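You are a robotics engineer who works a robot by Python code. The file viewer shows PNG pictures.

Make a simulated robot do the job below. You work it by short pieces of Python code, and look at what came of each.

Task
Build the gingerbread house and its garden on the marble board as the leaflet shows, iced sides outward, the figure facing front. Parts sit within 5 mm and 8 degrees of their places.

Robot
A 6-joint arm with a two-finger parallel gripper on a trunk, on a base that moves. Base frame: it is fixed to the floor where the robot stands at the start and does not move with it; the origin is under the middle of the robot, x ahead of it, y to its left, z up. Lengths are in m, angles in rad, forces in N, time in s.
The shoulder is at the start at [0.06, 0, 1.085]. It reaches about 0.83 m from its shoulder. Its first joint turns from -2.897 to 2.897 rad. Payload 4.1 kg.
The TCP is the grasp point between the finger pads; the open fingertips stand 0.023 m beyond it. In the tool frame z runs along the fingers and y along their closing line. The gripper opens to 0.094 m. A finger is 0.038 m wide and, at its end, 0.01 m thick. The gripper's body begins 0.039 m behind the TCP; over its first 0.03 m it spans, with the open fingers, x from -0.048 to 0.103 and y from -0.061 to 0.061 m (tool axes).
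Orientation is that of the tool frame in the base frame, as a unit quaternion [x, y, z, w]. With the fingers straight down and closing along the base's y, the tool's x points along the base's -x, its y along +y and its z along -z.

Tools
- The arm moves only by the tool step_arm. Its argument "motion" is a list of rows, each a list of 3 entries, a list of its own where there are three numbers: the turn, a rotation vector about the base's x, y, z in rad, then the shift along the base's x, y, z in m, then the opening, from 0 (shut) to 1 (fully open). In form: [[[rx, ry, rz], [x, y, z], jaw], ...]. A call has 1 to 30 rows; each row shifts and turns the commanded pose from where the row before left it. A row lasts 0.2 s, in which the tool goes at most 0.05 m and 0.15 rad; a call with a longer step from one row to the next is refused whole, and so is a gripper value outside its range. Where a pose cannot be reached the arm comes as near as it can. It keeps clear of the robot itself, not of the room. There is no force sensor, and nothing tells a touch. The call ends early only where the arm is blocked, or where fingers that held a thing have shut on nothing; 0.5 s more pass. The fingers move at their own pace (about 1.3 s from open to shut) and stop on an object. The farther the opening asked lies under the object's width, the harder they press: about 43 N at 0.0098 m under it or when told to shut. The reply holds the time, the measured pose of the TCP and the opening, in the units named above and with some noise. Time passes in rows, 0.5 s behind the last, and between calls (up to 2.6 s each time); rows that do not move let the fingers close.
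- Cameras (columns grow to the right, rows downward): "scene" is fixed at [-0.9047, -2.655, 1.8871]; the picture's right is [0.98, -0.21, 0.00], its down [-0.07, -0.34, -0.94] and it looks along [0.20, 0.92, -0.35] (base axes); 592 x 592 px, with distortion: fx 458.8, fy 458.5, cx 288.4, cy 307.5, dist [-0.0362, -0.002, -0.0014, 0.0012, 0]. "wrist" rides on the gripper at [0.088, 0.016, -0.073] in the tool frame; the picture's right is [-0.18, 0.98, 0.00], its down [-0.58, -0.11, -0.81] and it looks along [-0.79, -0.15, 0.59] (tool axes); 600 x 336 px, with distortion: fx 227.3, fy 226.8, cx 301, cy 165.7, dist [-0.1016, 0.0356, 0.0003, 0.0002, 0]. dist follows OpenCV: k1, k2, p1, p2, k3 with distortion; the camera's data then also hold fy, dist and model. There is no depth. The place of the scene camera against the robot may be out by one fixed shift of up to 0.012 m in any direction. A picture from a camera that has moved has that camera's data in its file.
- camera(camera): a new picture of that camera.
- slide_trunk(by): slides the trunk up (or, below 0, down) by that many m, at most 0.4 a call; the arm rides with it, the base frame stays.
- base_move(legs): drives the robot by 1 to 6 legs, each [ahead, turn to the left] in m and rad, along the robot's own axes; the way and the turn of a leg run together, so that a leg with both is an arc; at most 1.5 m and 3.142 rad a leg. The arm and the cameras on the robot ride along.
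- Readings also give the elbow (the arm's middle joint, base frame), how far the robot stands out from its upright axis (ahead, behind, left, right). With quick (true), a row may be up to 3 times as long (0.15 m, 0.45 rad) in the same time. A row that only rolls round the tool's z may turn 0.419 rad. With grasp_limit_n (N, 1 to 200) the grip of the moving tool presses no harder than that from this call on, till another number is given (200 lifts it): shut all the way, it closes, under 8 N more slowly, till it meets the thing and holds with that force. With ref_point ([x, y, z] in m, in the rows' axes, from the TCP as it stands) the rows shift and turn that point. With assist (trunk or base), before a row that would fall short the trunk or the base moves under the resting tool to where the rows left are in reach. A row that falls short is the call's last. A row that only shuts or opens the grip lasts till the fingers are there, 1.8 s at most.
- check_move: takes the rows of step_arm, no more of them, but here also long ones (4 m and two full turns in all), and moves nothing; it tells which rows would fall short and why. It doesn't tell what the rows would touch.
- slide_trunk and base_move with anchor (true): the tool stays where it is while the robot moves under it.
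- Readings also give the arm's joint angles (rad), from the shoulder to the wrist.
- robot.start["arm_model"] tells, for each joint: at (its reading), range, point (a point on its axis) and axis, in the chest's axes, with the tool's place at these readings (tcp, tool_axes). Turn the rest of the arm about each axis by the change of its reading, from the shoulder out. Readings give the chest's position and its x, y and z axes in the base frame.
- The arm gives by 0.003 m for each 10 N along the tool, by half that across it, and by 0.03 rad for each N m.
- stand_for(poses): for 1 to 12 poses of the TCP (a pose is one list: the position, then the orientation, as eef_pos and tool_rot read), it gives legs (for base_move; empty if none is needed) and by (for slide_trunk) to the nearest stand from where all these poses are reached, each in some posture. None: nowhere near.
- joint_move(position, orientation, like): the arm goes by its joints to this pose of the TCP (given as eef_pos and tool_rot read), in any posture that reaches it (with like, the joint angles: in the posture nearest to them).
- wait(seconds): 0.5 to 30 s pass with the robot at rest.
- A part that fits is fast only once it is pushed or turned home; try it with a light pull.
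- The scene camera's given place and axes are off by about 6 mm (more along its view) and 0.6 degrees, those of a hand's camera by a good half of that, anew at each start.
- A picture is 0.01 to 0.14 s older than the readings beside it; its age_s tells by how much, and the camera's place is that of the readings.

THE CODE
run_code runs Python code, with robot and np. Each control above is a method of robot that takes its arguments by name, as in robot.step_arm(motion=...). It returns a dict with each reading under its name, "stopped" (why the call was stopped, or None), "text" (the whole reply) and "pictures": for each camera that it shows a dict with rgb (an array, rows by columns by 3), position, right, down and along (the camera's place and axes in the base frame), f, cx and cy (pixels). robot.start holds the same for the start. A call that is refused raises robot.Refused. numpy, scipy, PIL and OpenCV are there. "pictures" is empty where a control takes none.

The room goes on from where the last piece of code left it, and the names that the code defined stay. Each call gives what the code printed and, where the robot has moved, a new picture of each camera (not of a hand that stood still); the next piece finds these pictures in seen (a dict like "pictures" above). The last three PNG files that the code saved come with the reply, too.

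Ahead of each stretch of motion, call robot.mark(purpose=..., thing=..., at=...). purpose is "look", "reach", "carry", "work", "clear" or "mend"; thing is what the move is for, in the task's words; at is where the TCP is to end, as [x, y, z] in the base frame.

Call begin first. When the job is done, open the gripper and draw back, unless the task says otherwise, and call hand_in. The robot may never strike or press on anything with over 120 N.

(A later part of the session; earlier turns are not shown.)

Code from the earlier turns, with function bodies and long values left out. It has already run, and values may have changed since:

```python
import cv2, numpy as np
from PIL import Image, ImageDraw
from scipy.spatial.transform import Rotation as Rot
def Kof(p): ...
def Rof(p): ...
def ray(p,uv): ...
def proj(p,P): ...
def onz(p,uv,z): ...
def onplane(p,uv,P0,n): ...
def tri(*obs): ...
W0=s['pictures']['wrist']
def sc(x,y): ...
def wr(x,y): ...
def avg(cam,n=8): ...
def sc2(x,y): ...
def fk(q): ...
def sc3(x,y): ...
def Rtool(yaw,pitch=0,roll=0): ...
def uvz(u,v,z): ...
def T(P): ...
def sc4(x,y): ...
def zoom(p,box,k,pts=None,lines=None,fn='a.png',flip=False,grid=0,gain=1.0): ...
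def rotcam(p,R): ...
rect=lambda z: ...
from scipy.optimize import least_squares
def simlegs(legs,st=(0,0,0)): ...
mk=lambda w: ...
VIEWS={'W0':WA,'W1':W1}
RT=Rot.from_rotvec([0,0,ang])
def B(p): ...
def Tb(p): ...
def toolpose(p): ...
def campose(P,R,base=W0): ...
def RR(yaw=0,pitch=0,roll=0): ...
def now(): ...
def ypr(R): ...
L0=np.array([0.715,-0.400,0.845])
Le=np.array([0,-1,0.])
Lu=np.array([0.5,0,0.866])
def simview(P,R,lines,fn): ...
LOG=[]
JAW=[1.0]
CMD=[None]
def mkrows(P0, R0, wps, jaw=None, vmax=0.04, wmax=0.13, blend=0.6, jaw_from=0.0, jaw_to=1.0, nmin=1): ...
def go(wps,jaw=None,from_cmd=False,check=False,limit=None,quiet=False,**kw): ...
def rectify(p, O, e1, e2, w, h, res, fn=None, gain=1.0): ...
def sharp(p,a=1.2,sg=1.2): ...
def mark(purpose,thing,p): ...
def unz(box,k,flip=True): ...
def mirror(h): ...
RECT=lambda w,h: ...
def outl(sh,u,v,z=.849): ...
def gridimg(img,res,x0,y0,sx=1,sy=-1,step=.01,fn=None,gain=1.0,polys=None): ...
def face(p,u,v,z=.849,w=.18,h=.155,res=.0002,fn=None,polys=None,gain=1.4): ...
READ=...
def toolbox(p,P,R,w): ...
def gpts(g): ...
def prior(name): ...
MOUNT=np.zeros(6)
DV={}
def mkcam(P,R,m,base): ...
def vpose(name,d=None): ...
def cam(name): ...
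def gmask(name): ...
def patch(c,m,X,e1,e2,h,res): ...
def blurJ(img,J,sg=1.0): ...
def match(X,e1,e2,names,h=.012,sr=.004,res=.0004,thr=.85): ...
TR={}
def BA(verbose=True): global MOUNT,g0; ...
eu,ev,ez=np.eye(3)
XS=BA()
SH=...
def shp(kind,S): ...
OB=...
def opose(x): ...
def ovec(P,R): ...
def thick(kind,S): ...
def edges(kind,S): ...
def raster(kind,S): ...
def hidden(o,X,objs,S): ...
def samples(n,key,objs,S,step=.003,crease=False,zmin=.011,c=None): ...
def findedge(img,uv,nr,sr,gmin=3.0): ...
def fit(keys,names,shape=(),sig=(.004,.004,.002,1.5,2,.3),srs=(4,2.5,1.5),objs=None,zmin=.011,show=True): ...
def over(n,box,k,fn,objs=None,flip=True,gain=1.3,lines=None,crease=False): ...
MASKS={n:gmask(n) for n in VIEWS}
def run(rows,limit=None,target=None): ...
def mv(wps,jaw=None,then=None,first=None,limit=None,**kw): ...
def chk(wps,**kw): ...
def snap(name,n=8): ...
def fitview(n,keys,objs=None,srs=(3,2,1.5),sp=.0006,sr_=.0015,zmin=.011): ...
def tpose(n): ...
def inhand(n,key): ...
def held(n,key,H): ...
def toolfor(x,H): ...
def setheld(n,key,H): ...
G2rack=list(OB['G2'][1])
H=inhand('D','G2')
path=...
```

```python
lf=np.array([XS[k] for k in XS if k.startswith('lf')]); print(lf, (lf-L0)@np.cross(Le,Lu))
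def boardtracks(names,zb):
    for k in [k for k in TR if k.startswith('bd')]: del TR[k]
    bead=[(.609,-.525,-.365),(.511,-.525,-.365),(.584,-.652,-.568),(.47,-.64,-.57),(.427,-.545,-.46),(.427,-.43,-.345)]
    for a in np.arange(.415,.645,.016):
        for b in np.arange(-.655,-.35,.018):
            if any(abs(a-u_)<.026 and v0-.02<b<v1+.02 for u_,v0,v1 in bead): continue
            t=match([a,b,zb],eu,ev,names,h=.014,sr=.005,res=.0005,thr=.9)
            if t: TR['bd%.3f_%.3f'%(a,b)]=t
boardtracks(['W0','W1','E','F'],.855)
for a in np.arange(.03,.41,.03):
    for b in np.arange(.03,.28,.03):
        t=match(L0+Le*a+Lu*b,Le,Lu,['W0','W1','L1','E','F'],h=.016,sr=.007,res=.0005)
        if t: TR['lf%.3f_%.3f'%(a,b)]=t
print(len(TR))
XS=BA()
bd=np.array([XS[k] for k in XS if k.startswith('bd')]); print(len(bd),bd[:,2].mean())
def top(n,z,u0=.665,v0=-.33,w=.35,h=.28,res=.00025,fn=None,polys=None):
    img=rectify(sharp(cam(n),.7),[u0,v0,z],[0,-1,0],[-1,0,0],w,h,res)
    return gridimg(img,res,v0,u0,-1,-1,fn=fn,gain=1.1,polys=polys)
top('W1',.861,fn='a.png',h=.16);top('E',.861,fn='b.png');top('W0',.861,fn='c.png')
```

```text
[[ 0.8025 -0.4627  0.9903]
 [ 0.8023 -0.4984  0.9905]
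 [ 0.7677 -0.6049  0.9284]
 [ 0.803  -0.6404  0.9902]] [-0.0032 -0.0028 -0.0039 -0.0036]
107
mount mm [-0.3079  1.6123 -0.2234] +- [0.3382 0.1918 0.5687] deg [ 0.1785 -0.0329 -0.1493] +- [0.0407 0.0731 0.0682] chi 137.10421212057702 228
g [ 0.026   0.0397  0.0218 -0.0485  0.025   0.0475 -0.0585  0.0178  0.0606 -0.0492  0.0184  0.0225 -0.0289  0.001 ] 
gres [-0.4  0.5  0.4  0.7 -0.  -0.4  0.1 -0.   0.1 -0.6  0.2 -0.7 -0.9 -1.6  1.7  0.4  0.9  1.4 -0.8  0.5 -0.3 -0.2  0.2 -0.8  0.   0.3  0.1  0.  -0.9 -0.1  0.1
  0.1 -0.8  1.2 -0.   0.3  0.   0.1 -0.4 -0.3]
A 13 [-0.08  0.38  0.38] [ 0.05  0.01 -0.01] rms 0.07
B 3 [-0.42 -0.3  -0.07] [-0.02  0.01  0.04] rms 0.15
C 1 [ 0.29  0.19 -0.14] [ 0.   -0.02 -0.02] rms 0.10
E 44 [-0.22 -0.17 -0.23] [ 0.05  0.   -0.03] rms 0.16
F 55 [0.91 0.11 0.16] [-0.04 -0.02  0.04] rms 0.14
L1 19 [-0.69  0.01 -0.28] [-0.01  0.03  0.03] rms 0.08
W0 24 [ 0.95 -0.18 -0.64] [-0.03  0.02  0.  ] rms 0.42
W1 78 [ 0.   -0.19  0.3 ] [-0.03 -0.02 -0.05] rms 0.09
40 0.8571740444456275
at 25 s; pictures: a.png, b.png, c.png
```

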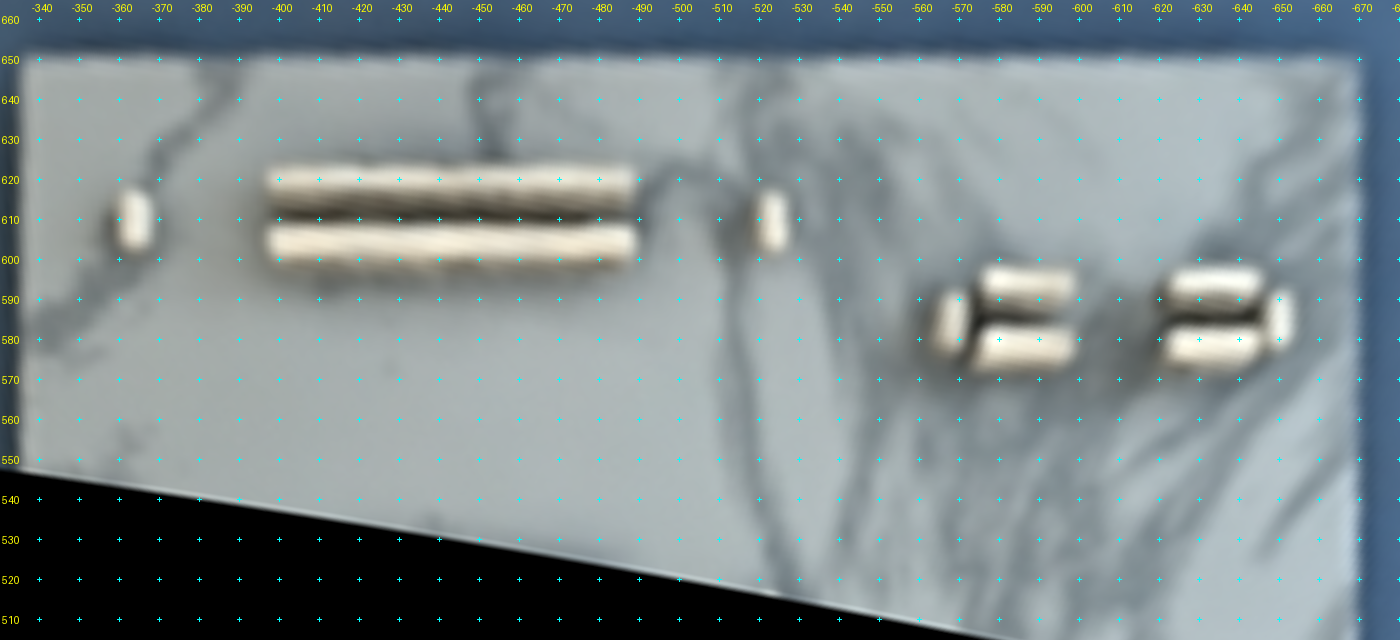

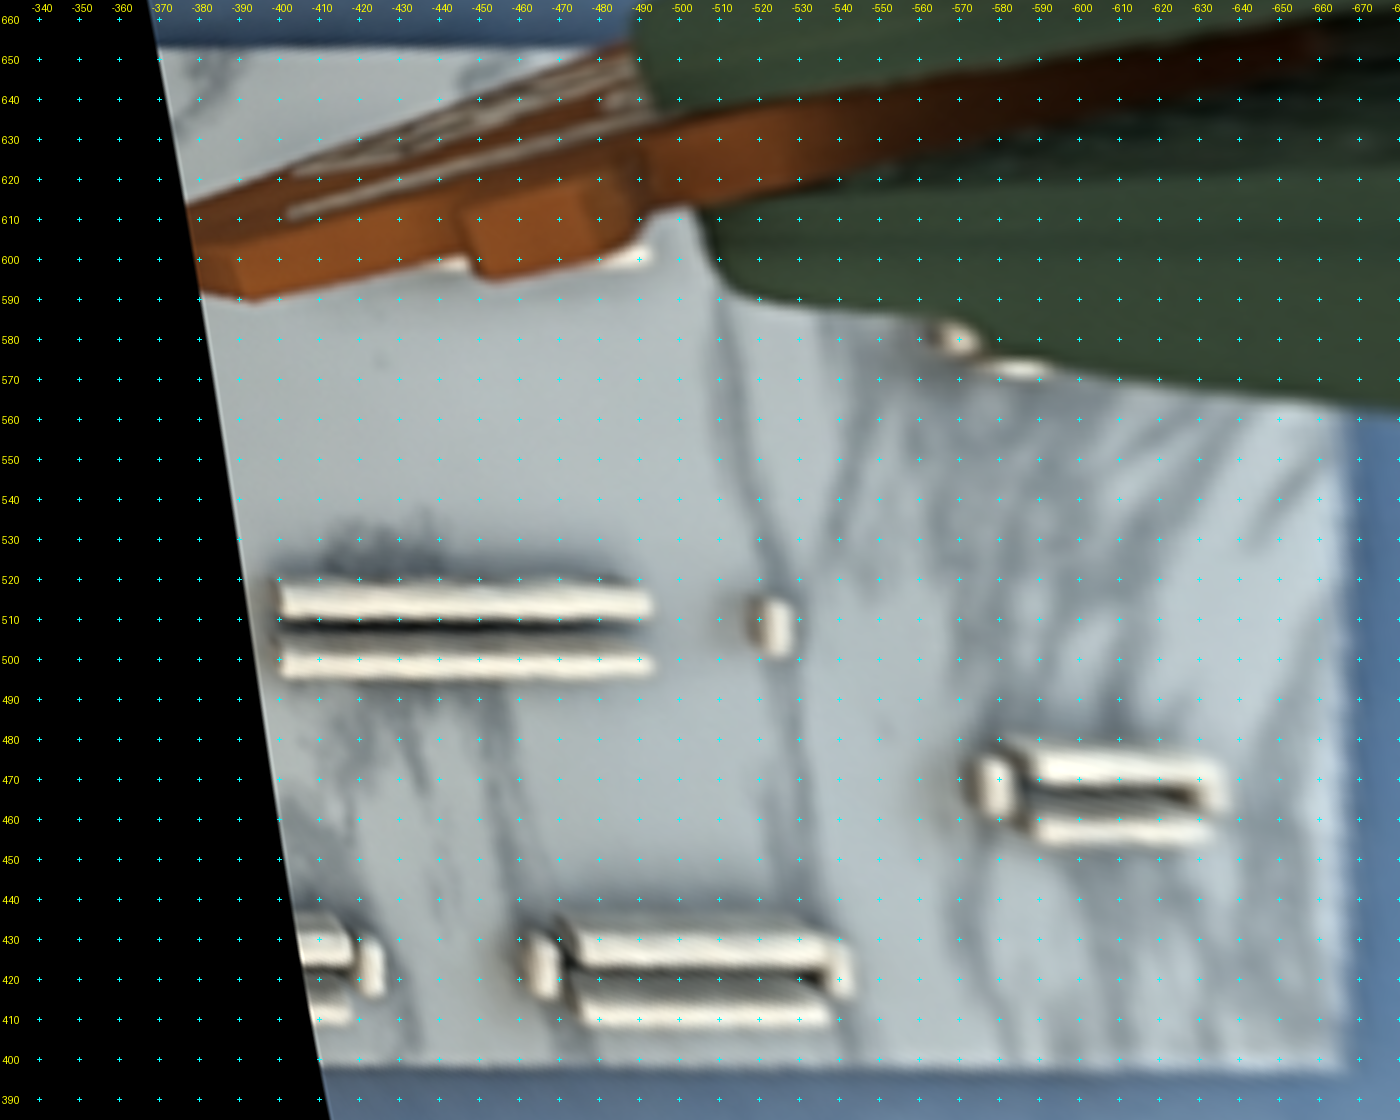

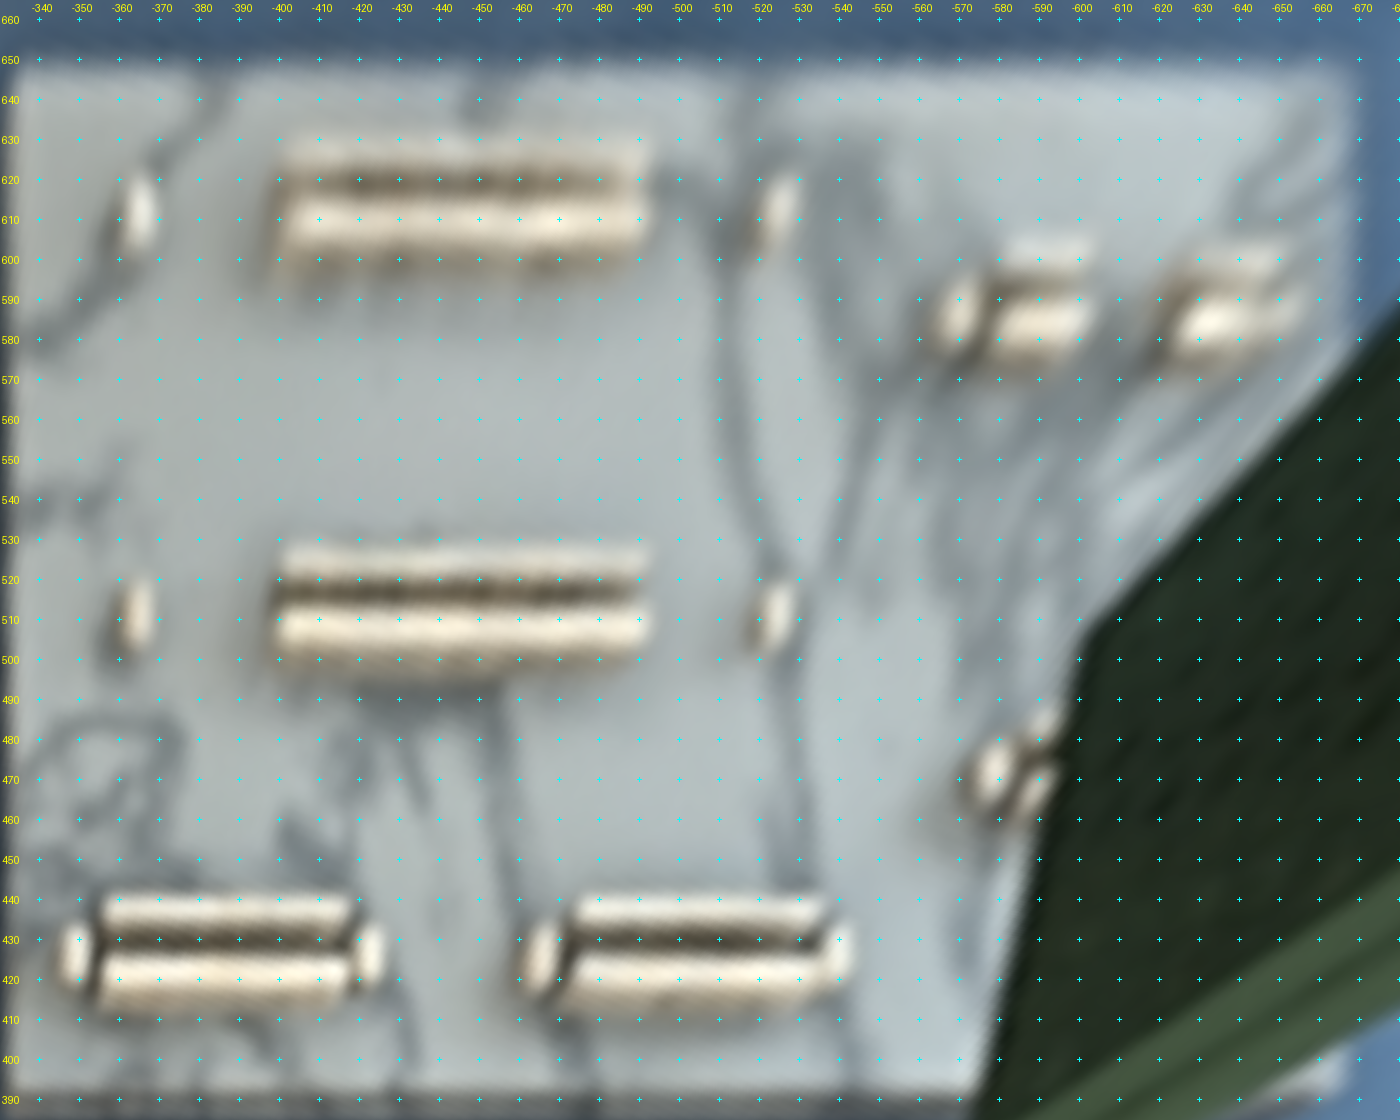

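```python
rack=dict(OB); rack['G2']=['gable',G2rack]
fit(['G2','G1','R2','R1'],['W0','W1','A','B','C'],objs=rack,shape=('th','gw','gap','ts','tw','tl','rw','rh'),srs=(2,1.5))
held('F','G2',H); MASKS['F']=gmask('D')
fit(['G2'],['F'],sig=(.001,.0005,.0005,1,1,.2),srs=(2.5,1.5),zmin=-1)
H2=inhand('F','G2'); print(H2[0],H2[1].as_euler('ZYX',degrees=True),tpose('F')[0],ypr(vpose('F')[1]))
def groove(u,v,L,z=.868): return [[[u+a,v-L/2,z],[u+a,v+L/2,z]] for a in(-.008,.008)]
GL=groove(.6083,-.4436,.092)+groove(.5089,-.4436,.092)
over('F',(150,0,370,130),7,'a.png',lines=GL)
top('F',.868,fn='b.png',v0=-.39,w=.28)
```

```text
G2 [809.8  16.4 850.1] [-0.15  0.08 -0.13] sd [0.3 0.4 0.4] [0.11 0.15 0.18] [('W0', 51, 0.2), ('W1', 126, 0.24), ('A', 68, 0.21), ('B', 136, 0.26), ('C', 71, 0.56)]
G1 [735.4  15.  850. ] [-0.27  0.26 -0.4 ] sd [0.2 0.3 0.4] [0.09 0.12 0.15] [('W0', 104, 0.48), ('W1', 60, 0.24), ('A', 4, 0.2), ('B', 65, 0.31), ('C', 77, 0.2)]
R2 [661.8  15.3 849.2] [ 0.   -0.01 -0.45] sd [0.2 0.2 1.3] [0.06 0.12 0.13] [('W0', 112, 0.42), ('W1', 39, 0.22), ('A', 123, 0.27), ('B', 77, 0.21), ('C', 72, 0.32)]
R1 [588.   15.9 849.4] [ 0.07 -0.07 -0.21] sd [0.3 0.2 1.3] [0.11 0.18 0.16] [('W0', 92, 0.24), ('A', 39, 0.14), ('B', 63, 0.25), ('C', 45, 0.39)]
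{'th': ((6.7), (0.1)), 'gw': ((74.3), (0.2)), 'gap': ((134.2), (0.4)), 'ts': ((40.5), (0.2)), 'tw': ((11.4), (0.3)), 'tl': ((10.5), (0.2)), 'rw': ((74.2), (0.1)), 'rh': ((99.5), (1.3))}
G2 [ 608.  -445.9  887.1] [179.63   0.14   0.17] sd [0.2 0.4 0.5] [0.35 0.18 0.16] [('F', 42, 0.23)]
[0.0001 0.0003 0.1284] [-89.5496  -0.2634 179.9904] [ 0.608  -0.4456  1.0154] [-89.9241   0.183   -0.1251]
at 25 s; pictures: a.png, b.png
```

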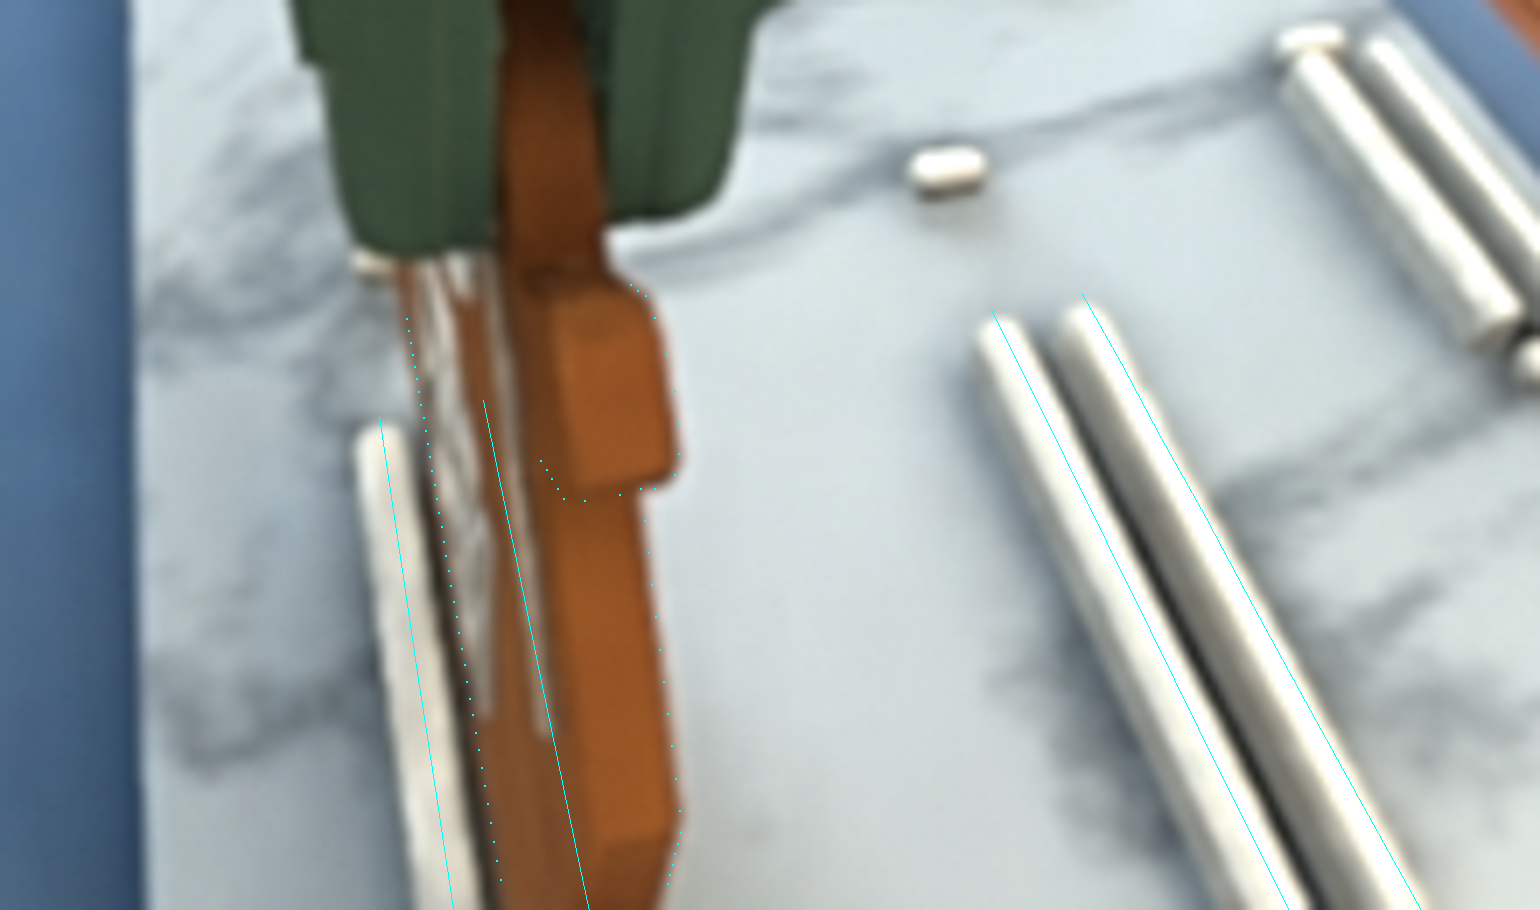

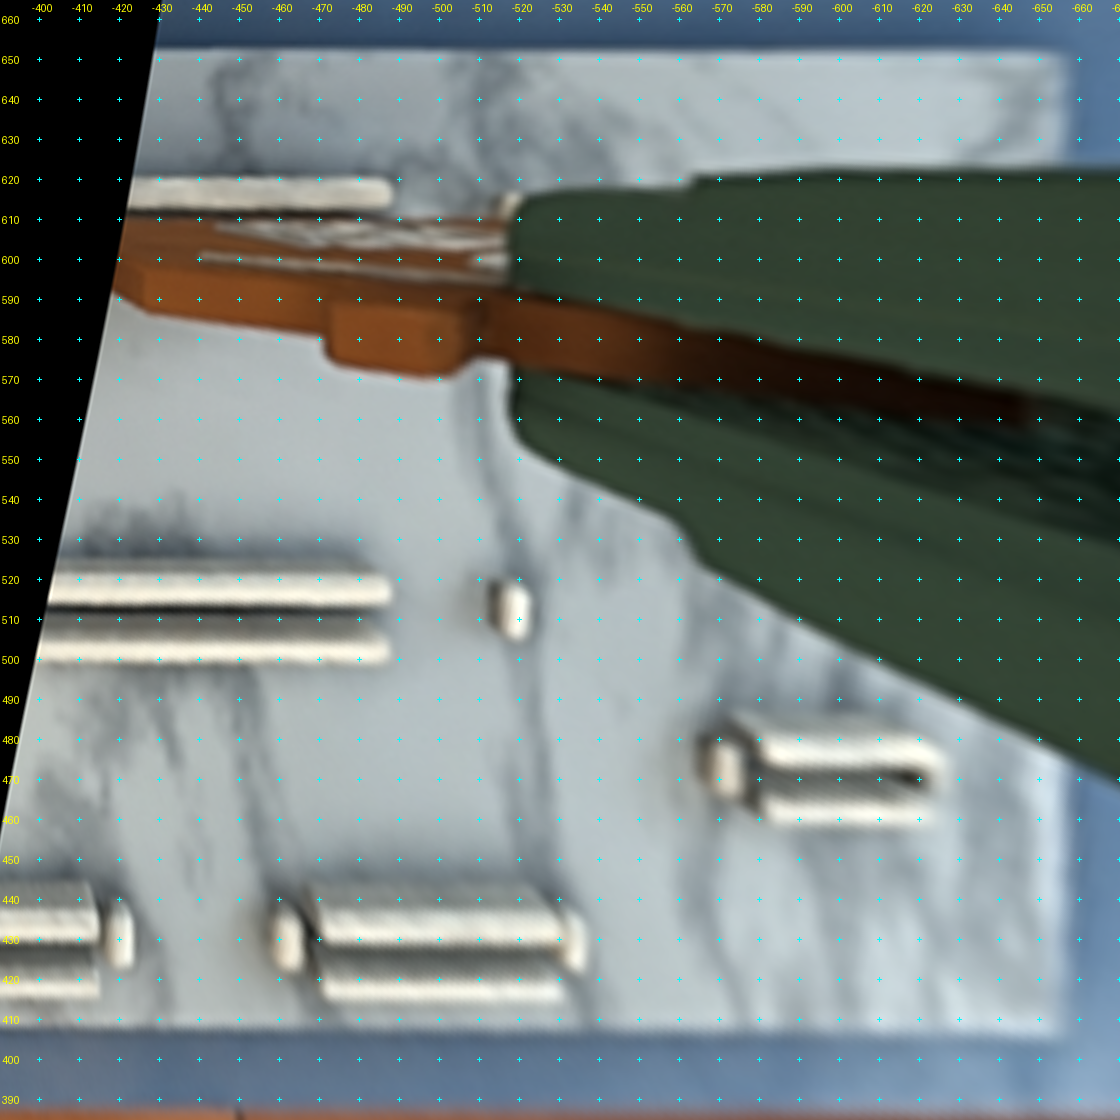

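```python
def regview(n,verbose=True):
    # refine one view's pose against board and leaflet patches seen earlier
    obs=[]
    for k,X in XS.items():
        if k[:2] not in('bd','lf'): continue
        ref=TR[k][0][0]; e1,e2=(eu,ev) if k[:2]=='bd' else (Le,Lu)
        o=Tb(cam(n)['position']); cs=np.array([X+a*.012*e1+b*.012*e2 for a in(-1,0,1) for b in(-1,0,1)])
        uv=proj(cam(n),B(X))[0]
        if np.isnan(uv[0]) or not(0<uv[0]<600 and 0<uv[1]<336) or hidden(o,cs,[v for v in OB.values() if v[1][1]<-.25],SH).any(): continue
        Xr=Tb(onplane(cam(ref),TR[k][0][1],B(X),B(np.cross(e1,e2))))
        t=dict(match(Xr,e1,e2,[ref,n],h=.014,sr=.005,res=.0005,thr=.88))
        if n in t and ref in t: obs.append((onplane(cam(ref),t[ref],B(X),B(np.cross(e1,e2))),t[n]))
    if len(obs)<3: print(n,'few matches',len(obs)); return
    P0,R0=prior(n); Xs=np.array([o[0] for o in obs]); uv=np.array([o[1] for o in obs]); sg=np.array([.0006]*3+[.0015]*3)
    def res(z):
        d=z*sg; e=(proj(mkcam(P0+d[:3],Rot.from_rotvec(d[3:])*R0,MOUNT,W0),Xs)-uv)/.35; a=np.sum(e*e,1,keepdims=True)/3+1e-9
        return np.r_[z,(e*np.sqrt(np.log1p(a)/a)).ravel()]
    so=least_squares(res,np.zeros(6)); DV[n]=so.x*sg; P,R=vpose(n)
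    print(n,len(obs),'matches; tcp',np.round(Tb(P)*1e3,1),'minus cmd',np.round(Tb(P-READ[n]['cmd'][0])*1e3,1),'ypr',np.round(ypr(R),2),'rms',round(float(np.sqrt(np.mean(so.fun[6:]**2))*.35),2))
mv([([.6084,-.4428,1.002],RR(-89.9),.012),([.6084,-.4428,.9835],RR(-89.9),.006)]); snap('G'); setheld('G','G2',H); regview('G')
held('G','G2',H2); MASKS['G']=gmask('D'); fit(['G2'],['G'],sig=(.001,.001,.003,1,1,.5),srs=(3,1.5))
H3=inhand('G','G2'); print(H3[0],H3[1].as_euler('ZYX',degrees=True))
over('G',(150,0,370,170),6,'a.png',lines=GL)
```

```text
rows 6 t 26.9 cmd [ 0.6084 -0.4428  0.9835] cam err [ 1.9 -0.1  3.1] eef err [ 0.6 -0.5  2.1] ypr [-89.88   0.17  -0.1 ] [-89.9    0.23  -0.11] grip 0.0063 q [0.545, 0.525, 0.0, 1.876, -0.005, 0.74, 1.033] trunk 0.025
G 45 matches; tcp [ 608.9 -443.2  985.5] minus cmd [ 0.5 -0.4  2. ] ypr [-89.91   0.25  -0.08] rms 0.2
G2 [ 609.1 -443.9  856.7] [179.52   0.31   0.26] sd [0.8 0.8 1.7] [0.66 0.37 0.42] [('G', 17, 0.19)]
[-0.0001  0.0004  0.1288] [ -89.4318   -0.3841 -179.9867]
at 27 s; pictures: scene, wrist, a.png
```

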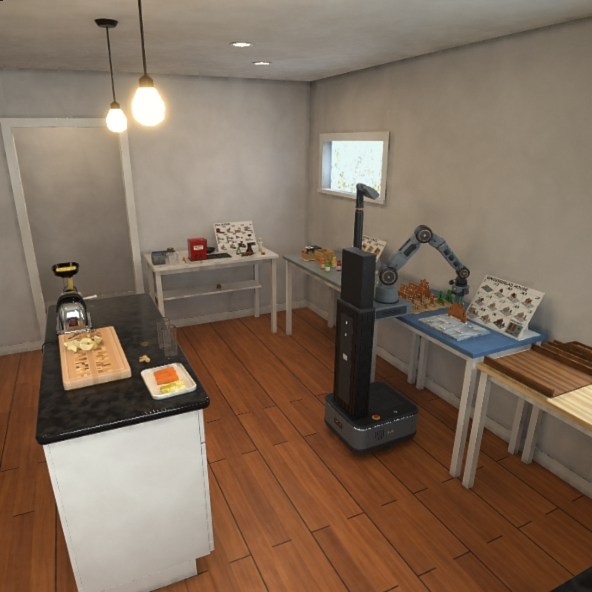

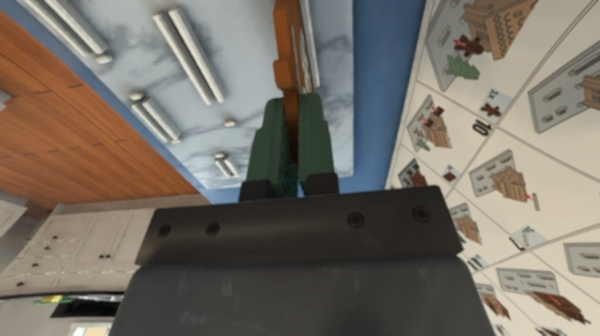

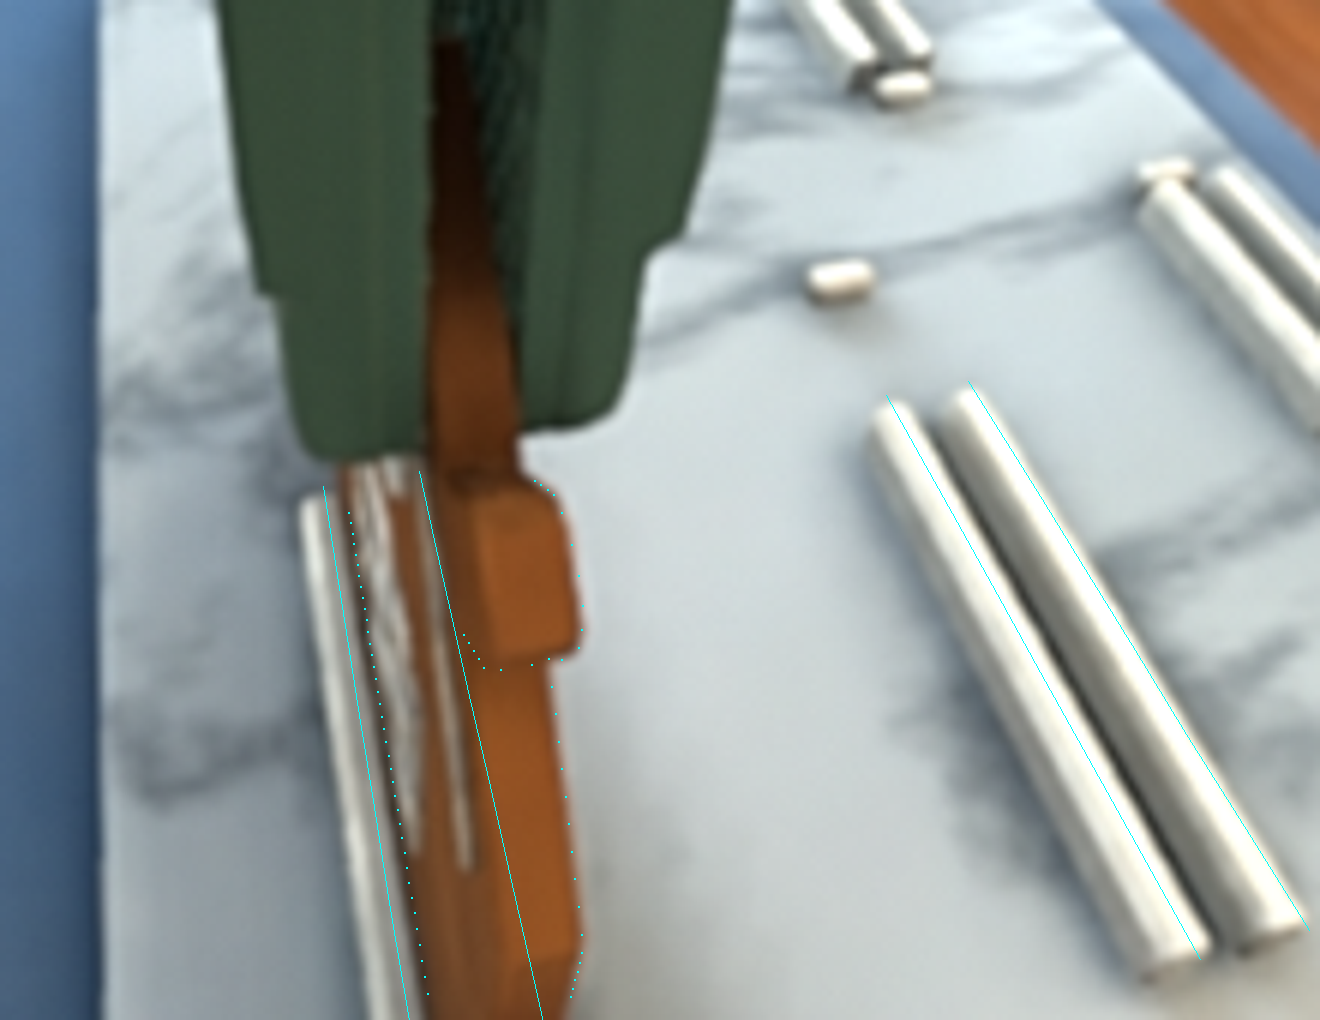

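```python
mark('work','back gable',[.6084,-.4428,.9855])
mv([([.6084,-.4428,.981],RR(-89.9),.006)]); snap('G_b'); setheld('G_b','G2',H); regview('G_b')
mv([([.6084,-.4428,.987],RR(-89.9),.006)]); snap('G_c'); setheld('G_c','G2',H); regview('G_c')
ims=[zoom(VIEWS[n],(250,0,340,180),5,fn=None,flip=True,gain=1.4) for n in('F','G','G_b','G_c')]
Image.fromarray(np.hstack([np.array(i) for i in ims])).save('a.png')
```

```text
rows 1 t 27.5 cmd [ 0.6084 -0.4428  0.981 ] cam err [ 1.9 -0.1  5.6] eef err [ 0.6 -0.4  4.6] ypr [-89.88   0.17  -0.11] [-89.9    0.23  -0.11] grip 0.0063 q [0.545, 0.527, 0.0, 1.874, -0.005, 0.74, 1.035] trunk 0.025
G_b 45 matches; tcp [ 609.  -443.2  985.5] minus cmd [ 0.6 -0.4  4.5] ypr [-89.9    0.25  -0.09] rms 0.2
rows 2 t 28.2 cmd [ 0.6084 -0.4428  0.987 ] cam err [ 0.8 -0.9  0.3] eef err [ 1.5  0.6 -0.2] ypr [-89.92   0.24  -0.14] [-89.9    0.23  -0.11] grip 0.0063 q [0.543, 0.522, 0.0, 1.876, -0.007, 0.745, 1.035] trunk 0.025
G_c 45 matches; tcp [ 609.2 -443.2  986.9] minus cmd [ 0.8 -0.4 -0.1] ypr [-89.91   0.29  -0.15] rms 0.19
at 28 s; pictures: scene, wrist, a.png
```

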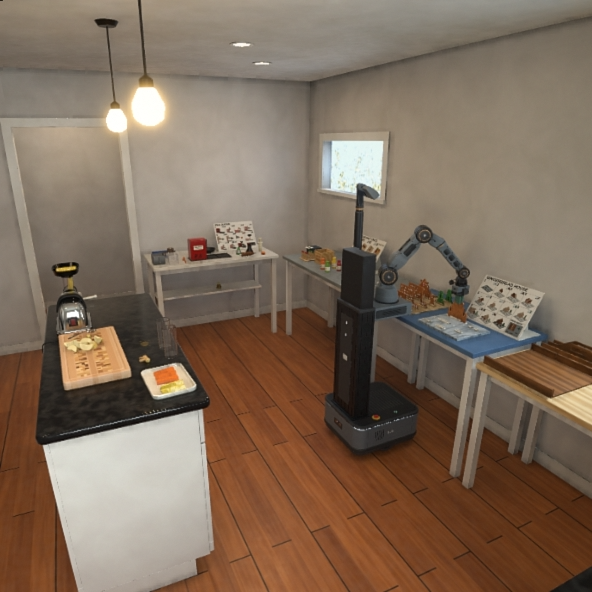

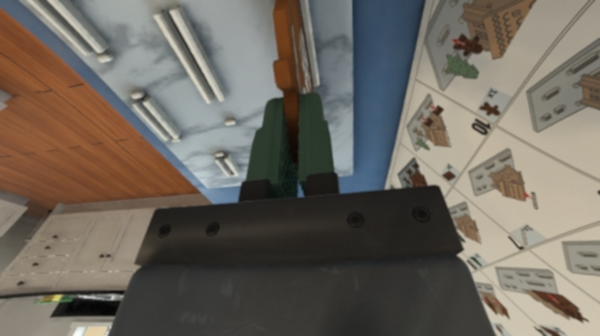

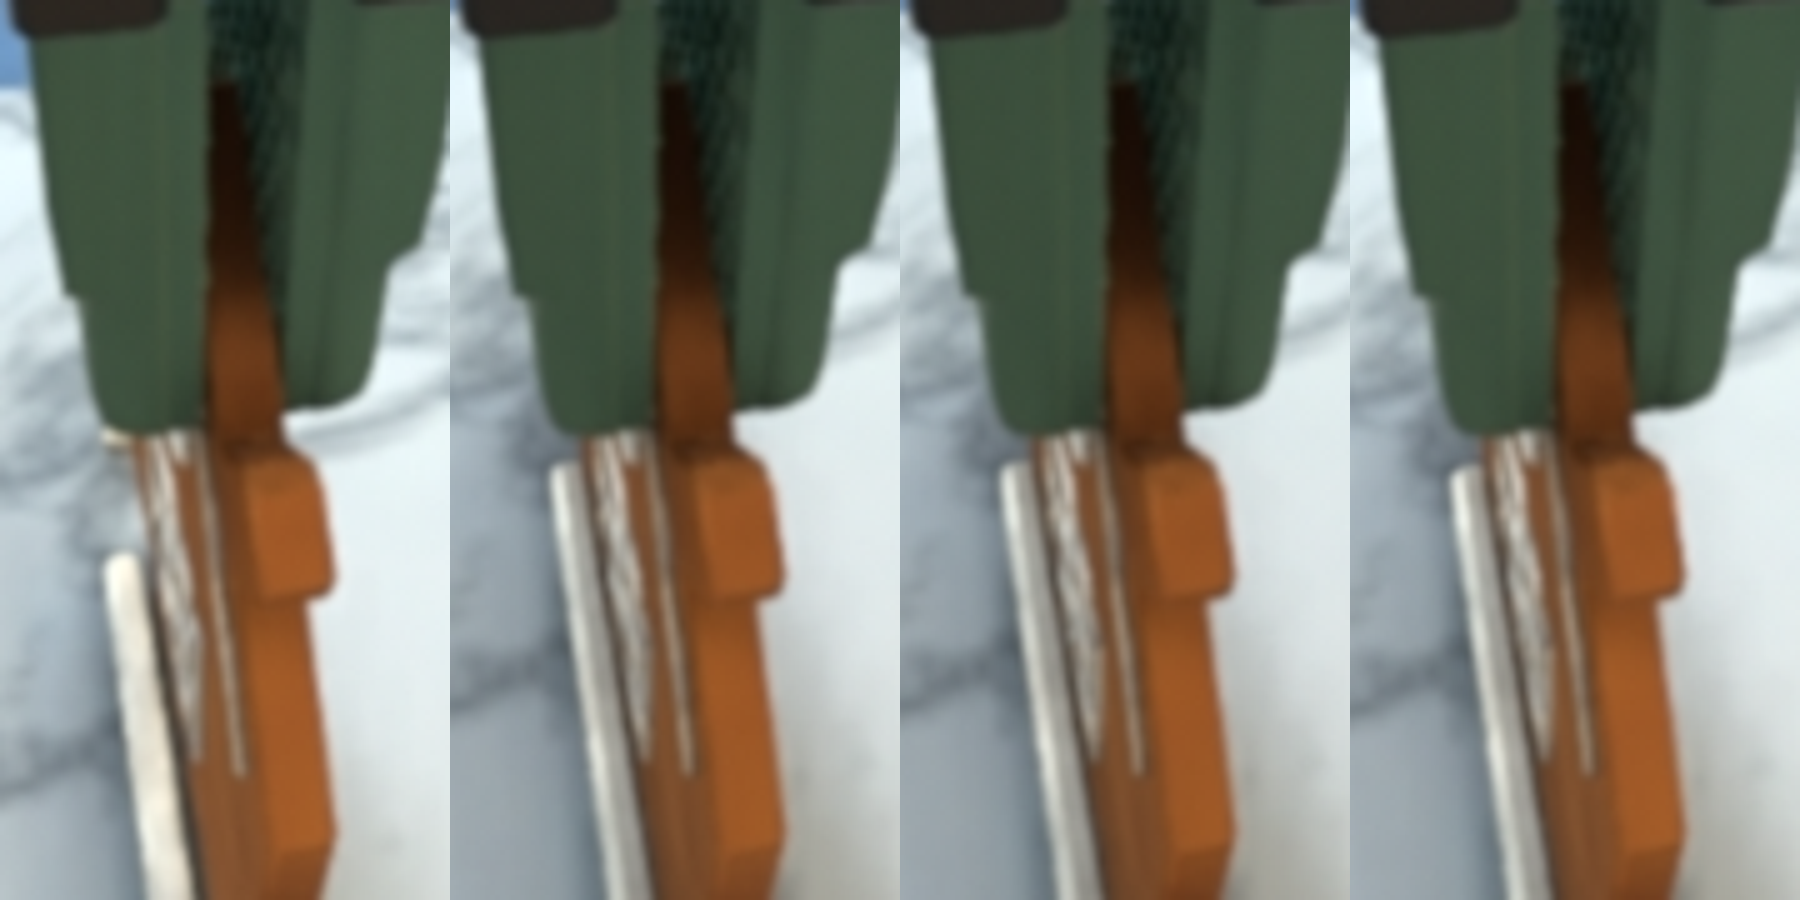

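```python
mv([([.6082,-.4428,.9845],RR(-89.9),.006)])
mark('clear','back gable',[.608,-.44,1.03])
mv([([.6082,-.4428,1.012],RR(-90),.03),([.611,-.43,1.034],RR(-90))],first=.25,jaw=.42)
OB['G2'][1]=[.6086,-.4438,.8572,179.85,0,0]
snap('H')
mark('reach','front gable with the door',[.7355,.015,.978])
mv([([.72,-.05,1.036],RR(-90)),([.7355,.015,1.02],RR(-90))]); snap('I')
regview('H'); fit(['G2'],['H'],sig=(.001,.001,.0005,1,3,.2))
for k in ('G1','R2','R1'): OB[k]=rack[k]
over('H',(150,0,450,200),4.5,'a.png'); over('I',(0,0,450,200),3.4,'b.png')
```

```text
rows 1 t 28.7 cmd [ 0.6082 -0.4428  0.9845] cam err [ 1.4 -0.9  2.6] eef err [ 0.2  0.1 -0.1] ypr [-89.78   0.21  -0.22] [-89.9    0.14  -0.18] grip 0.0063 q [0.545, 0.525, 0.0, 1.876, -0.005, 0.742, 1.035] trunk 0.025
rows 4 t 30.4 cmd [ 0.611 -0.43   1.034] cam err [ 0.4 -0.9  0.8] eef err [ 1.  -0.2  0.6] ypr [-89.89   0.21  -0.29] [-89.9    0.14  -0.18] grip 0.0391 q [0.517, 0.419, 0.0, 1.869, -0.005, 0.855, 1.061] trunk 0.025
rows 13 t 33.6 cmd [0.7355 0.015  1.02  ] cam err [ 2.1 -0.4  0.9] eef err [0.8 0.6 0.7] ypr [-89.82   0.18  -0.23] [-89.9    0.14  -0.18] grip 0.0391 q [-0.421, 0.784, 0.0, 1.299, -0.002, 1.065, 1.995] trunk 0.025
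H 40 matches; tcp [ 611.4 -430.3 1034.6] minus cmd [ 0.4 -0.3  0.6] ypr [-89.85   0.23  -0.24] rms 0.14
G2 [ 608.8 -443.2  857. ] [180.12  -0.31   0.04] sd [0.3 0.5 0.4] [0.14 0.19 0.17] [('H', 76, 0.15)]
at 34 s; pictures: scene, wrist, a.png, b.png
```

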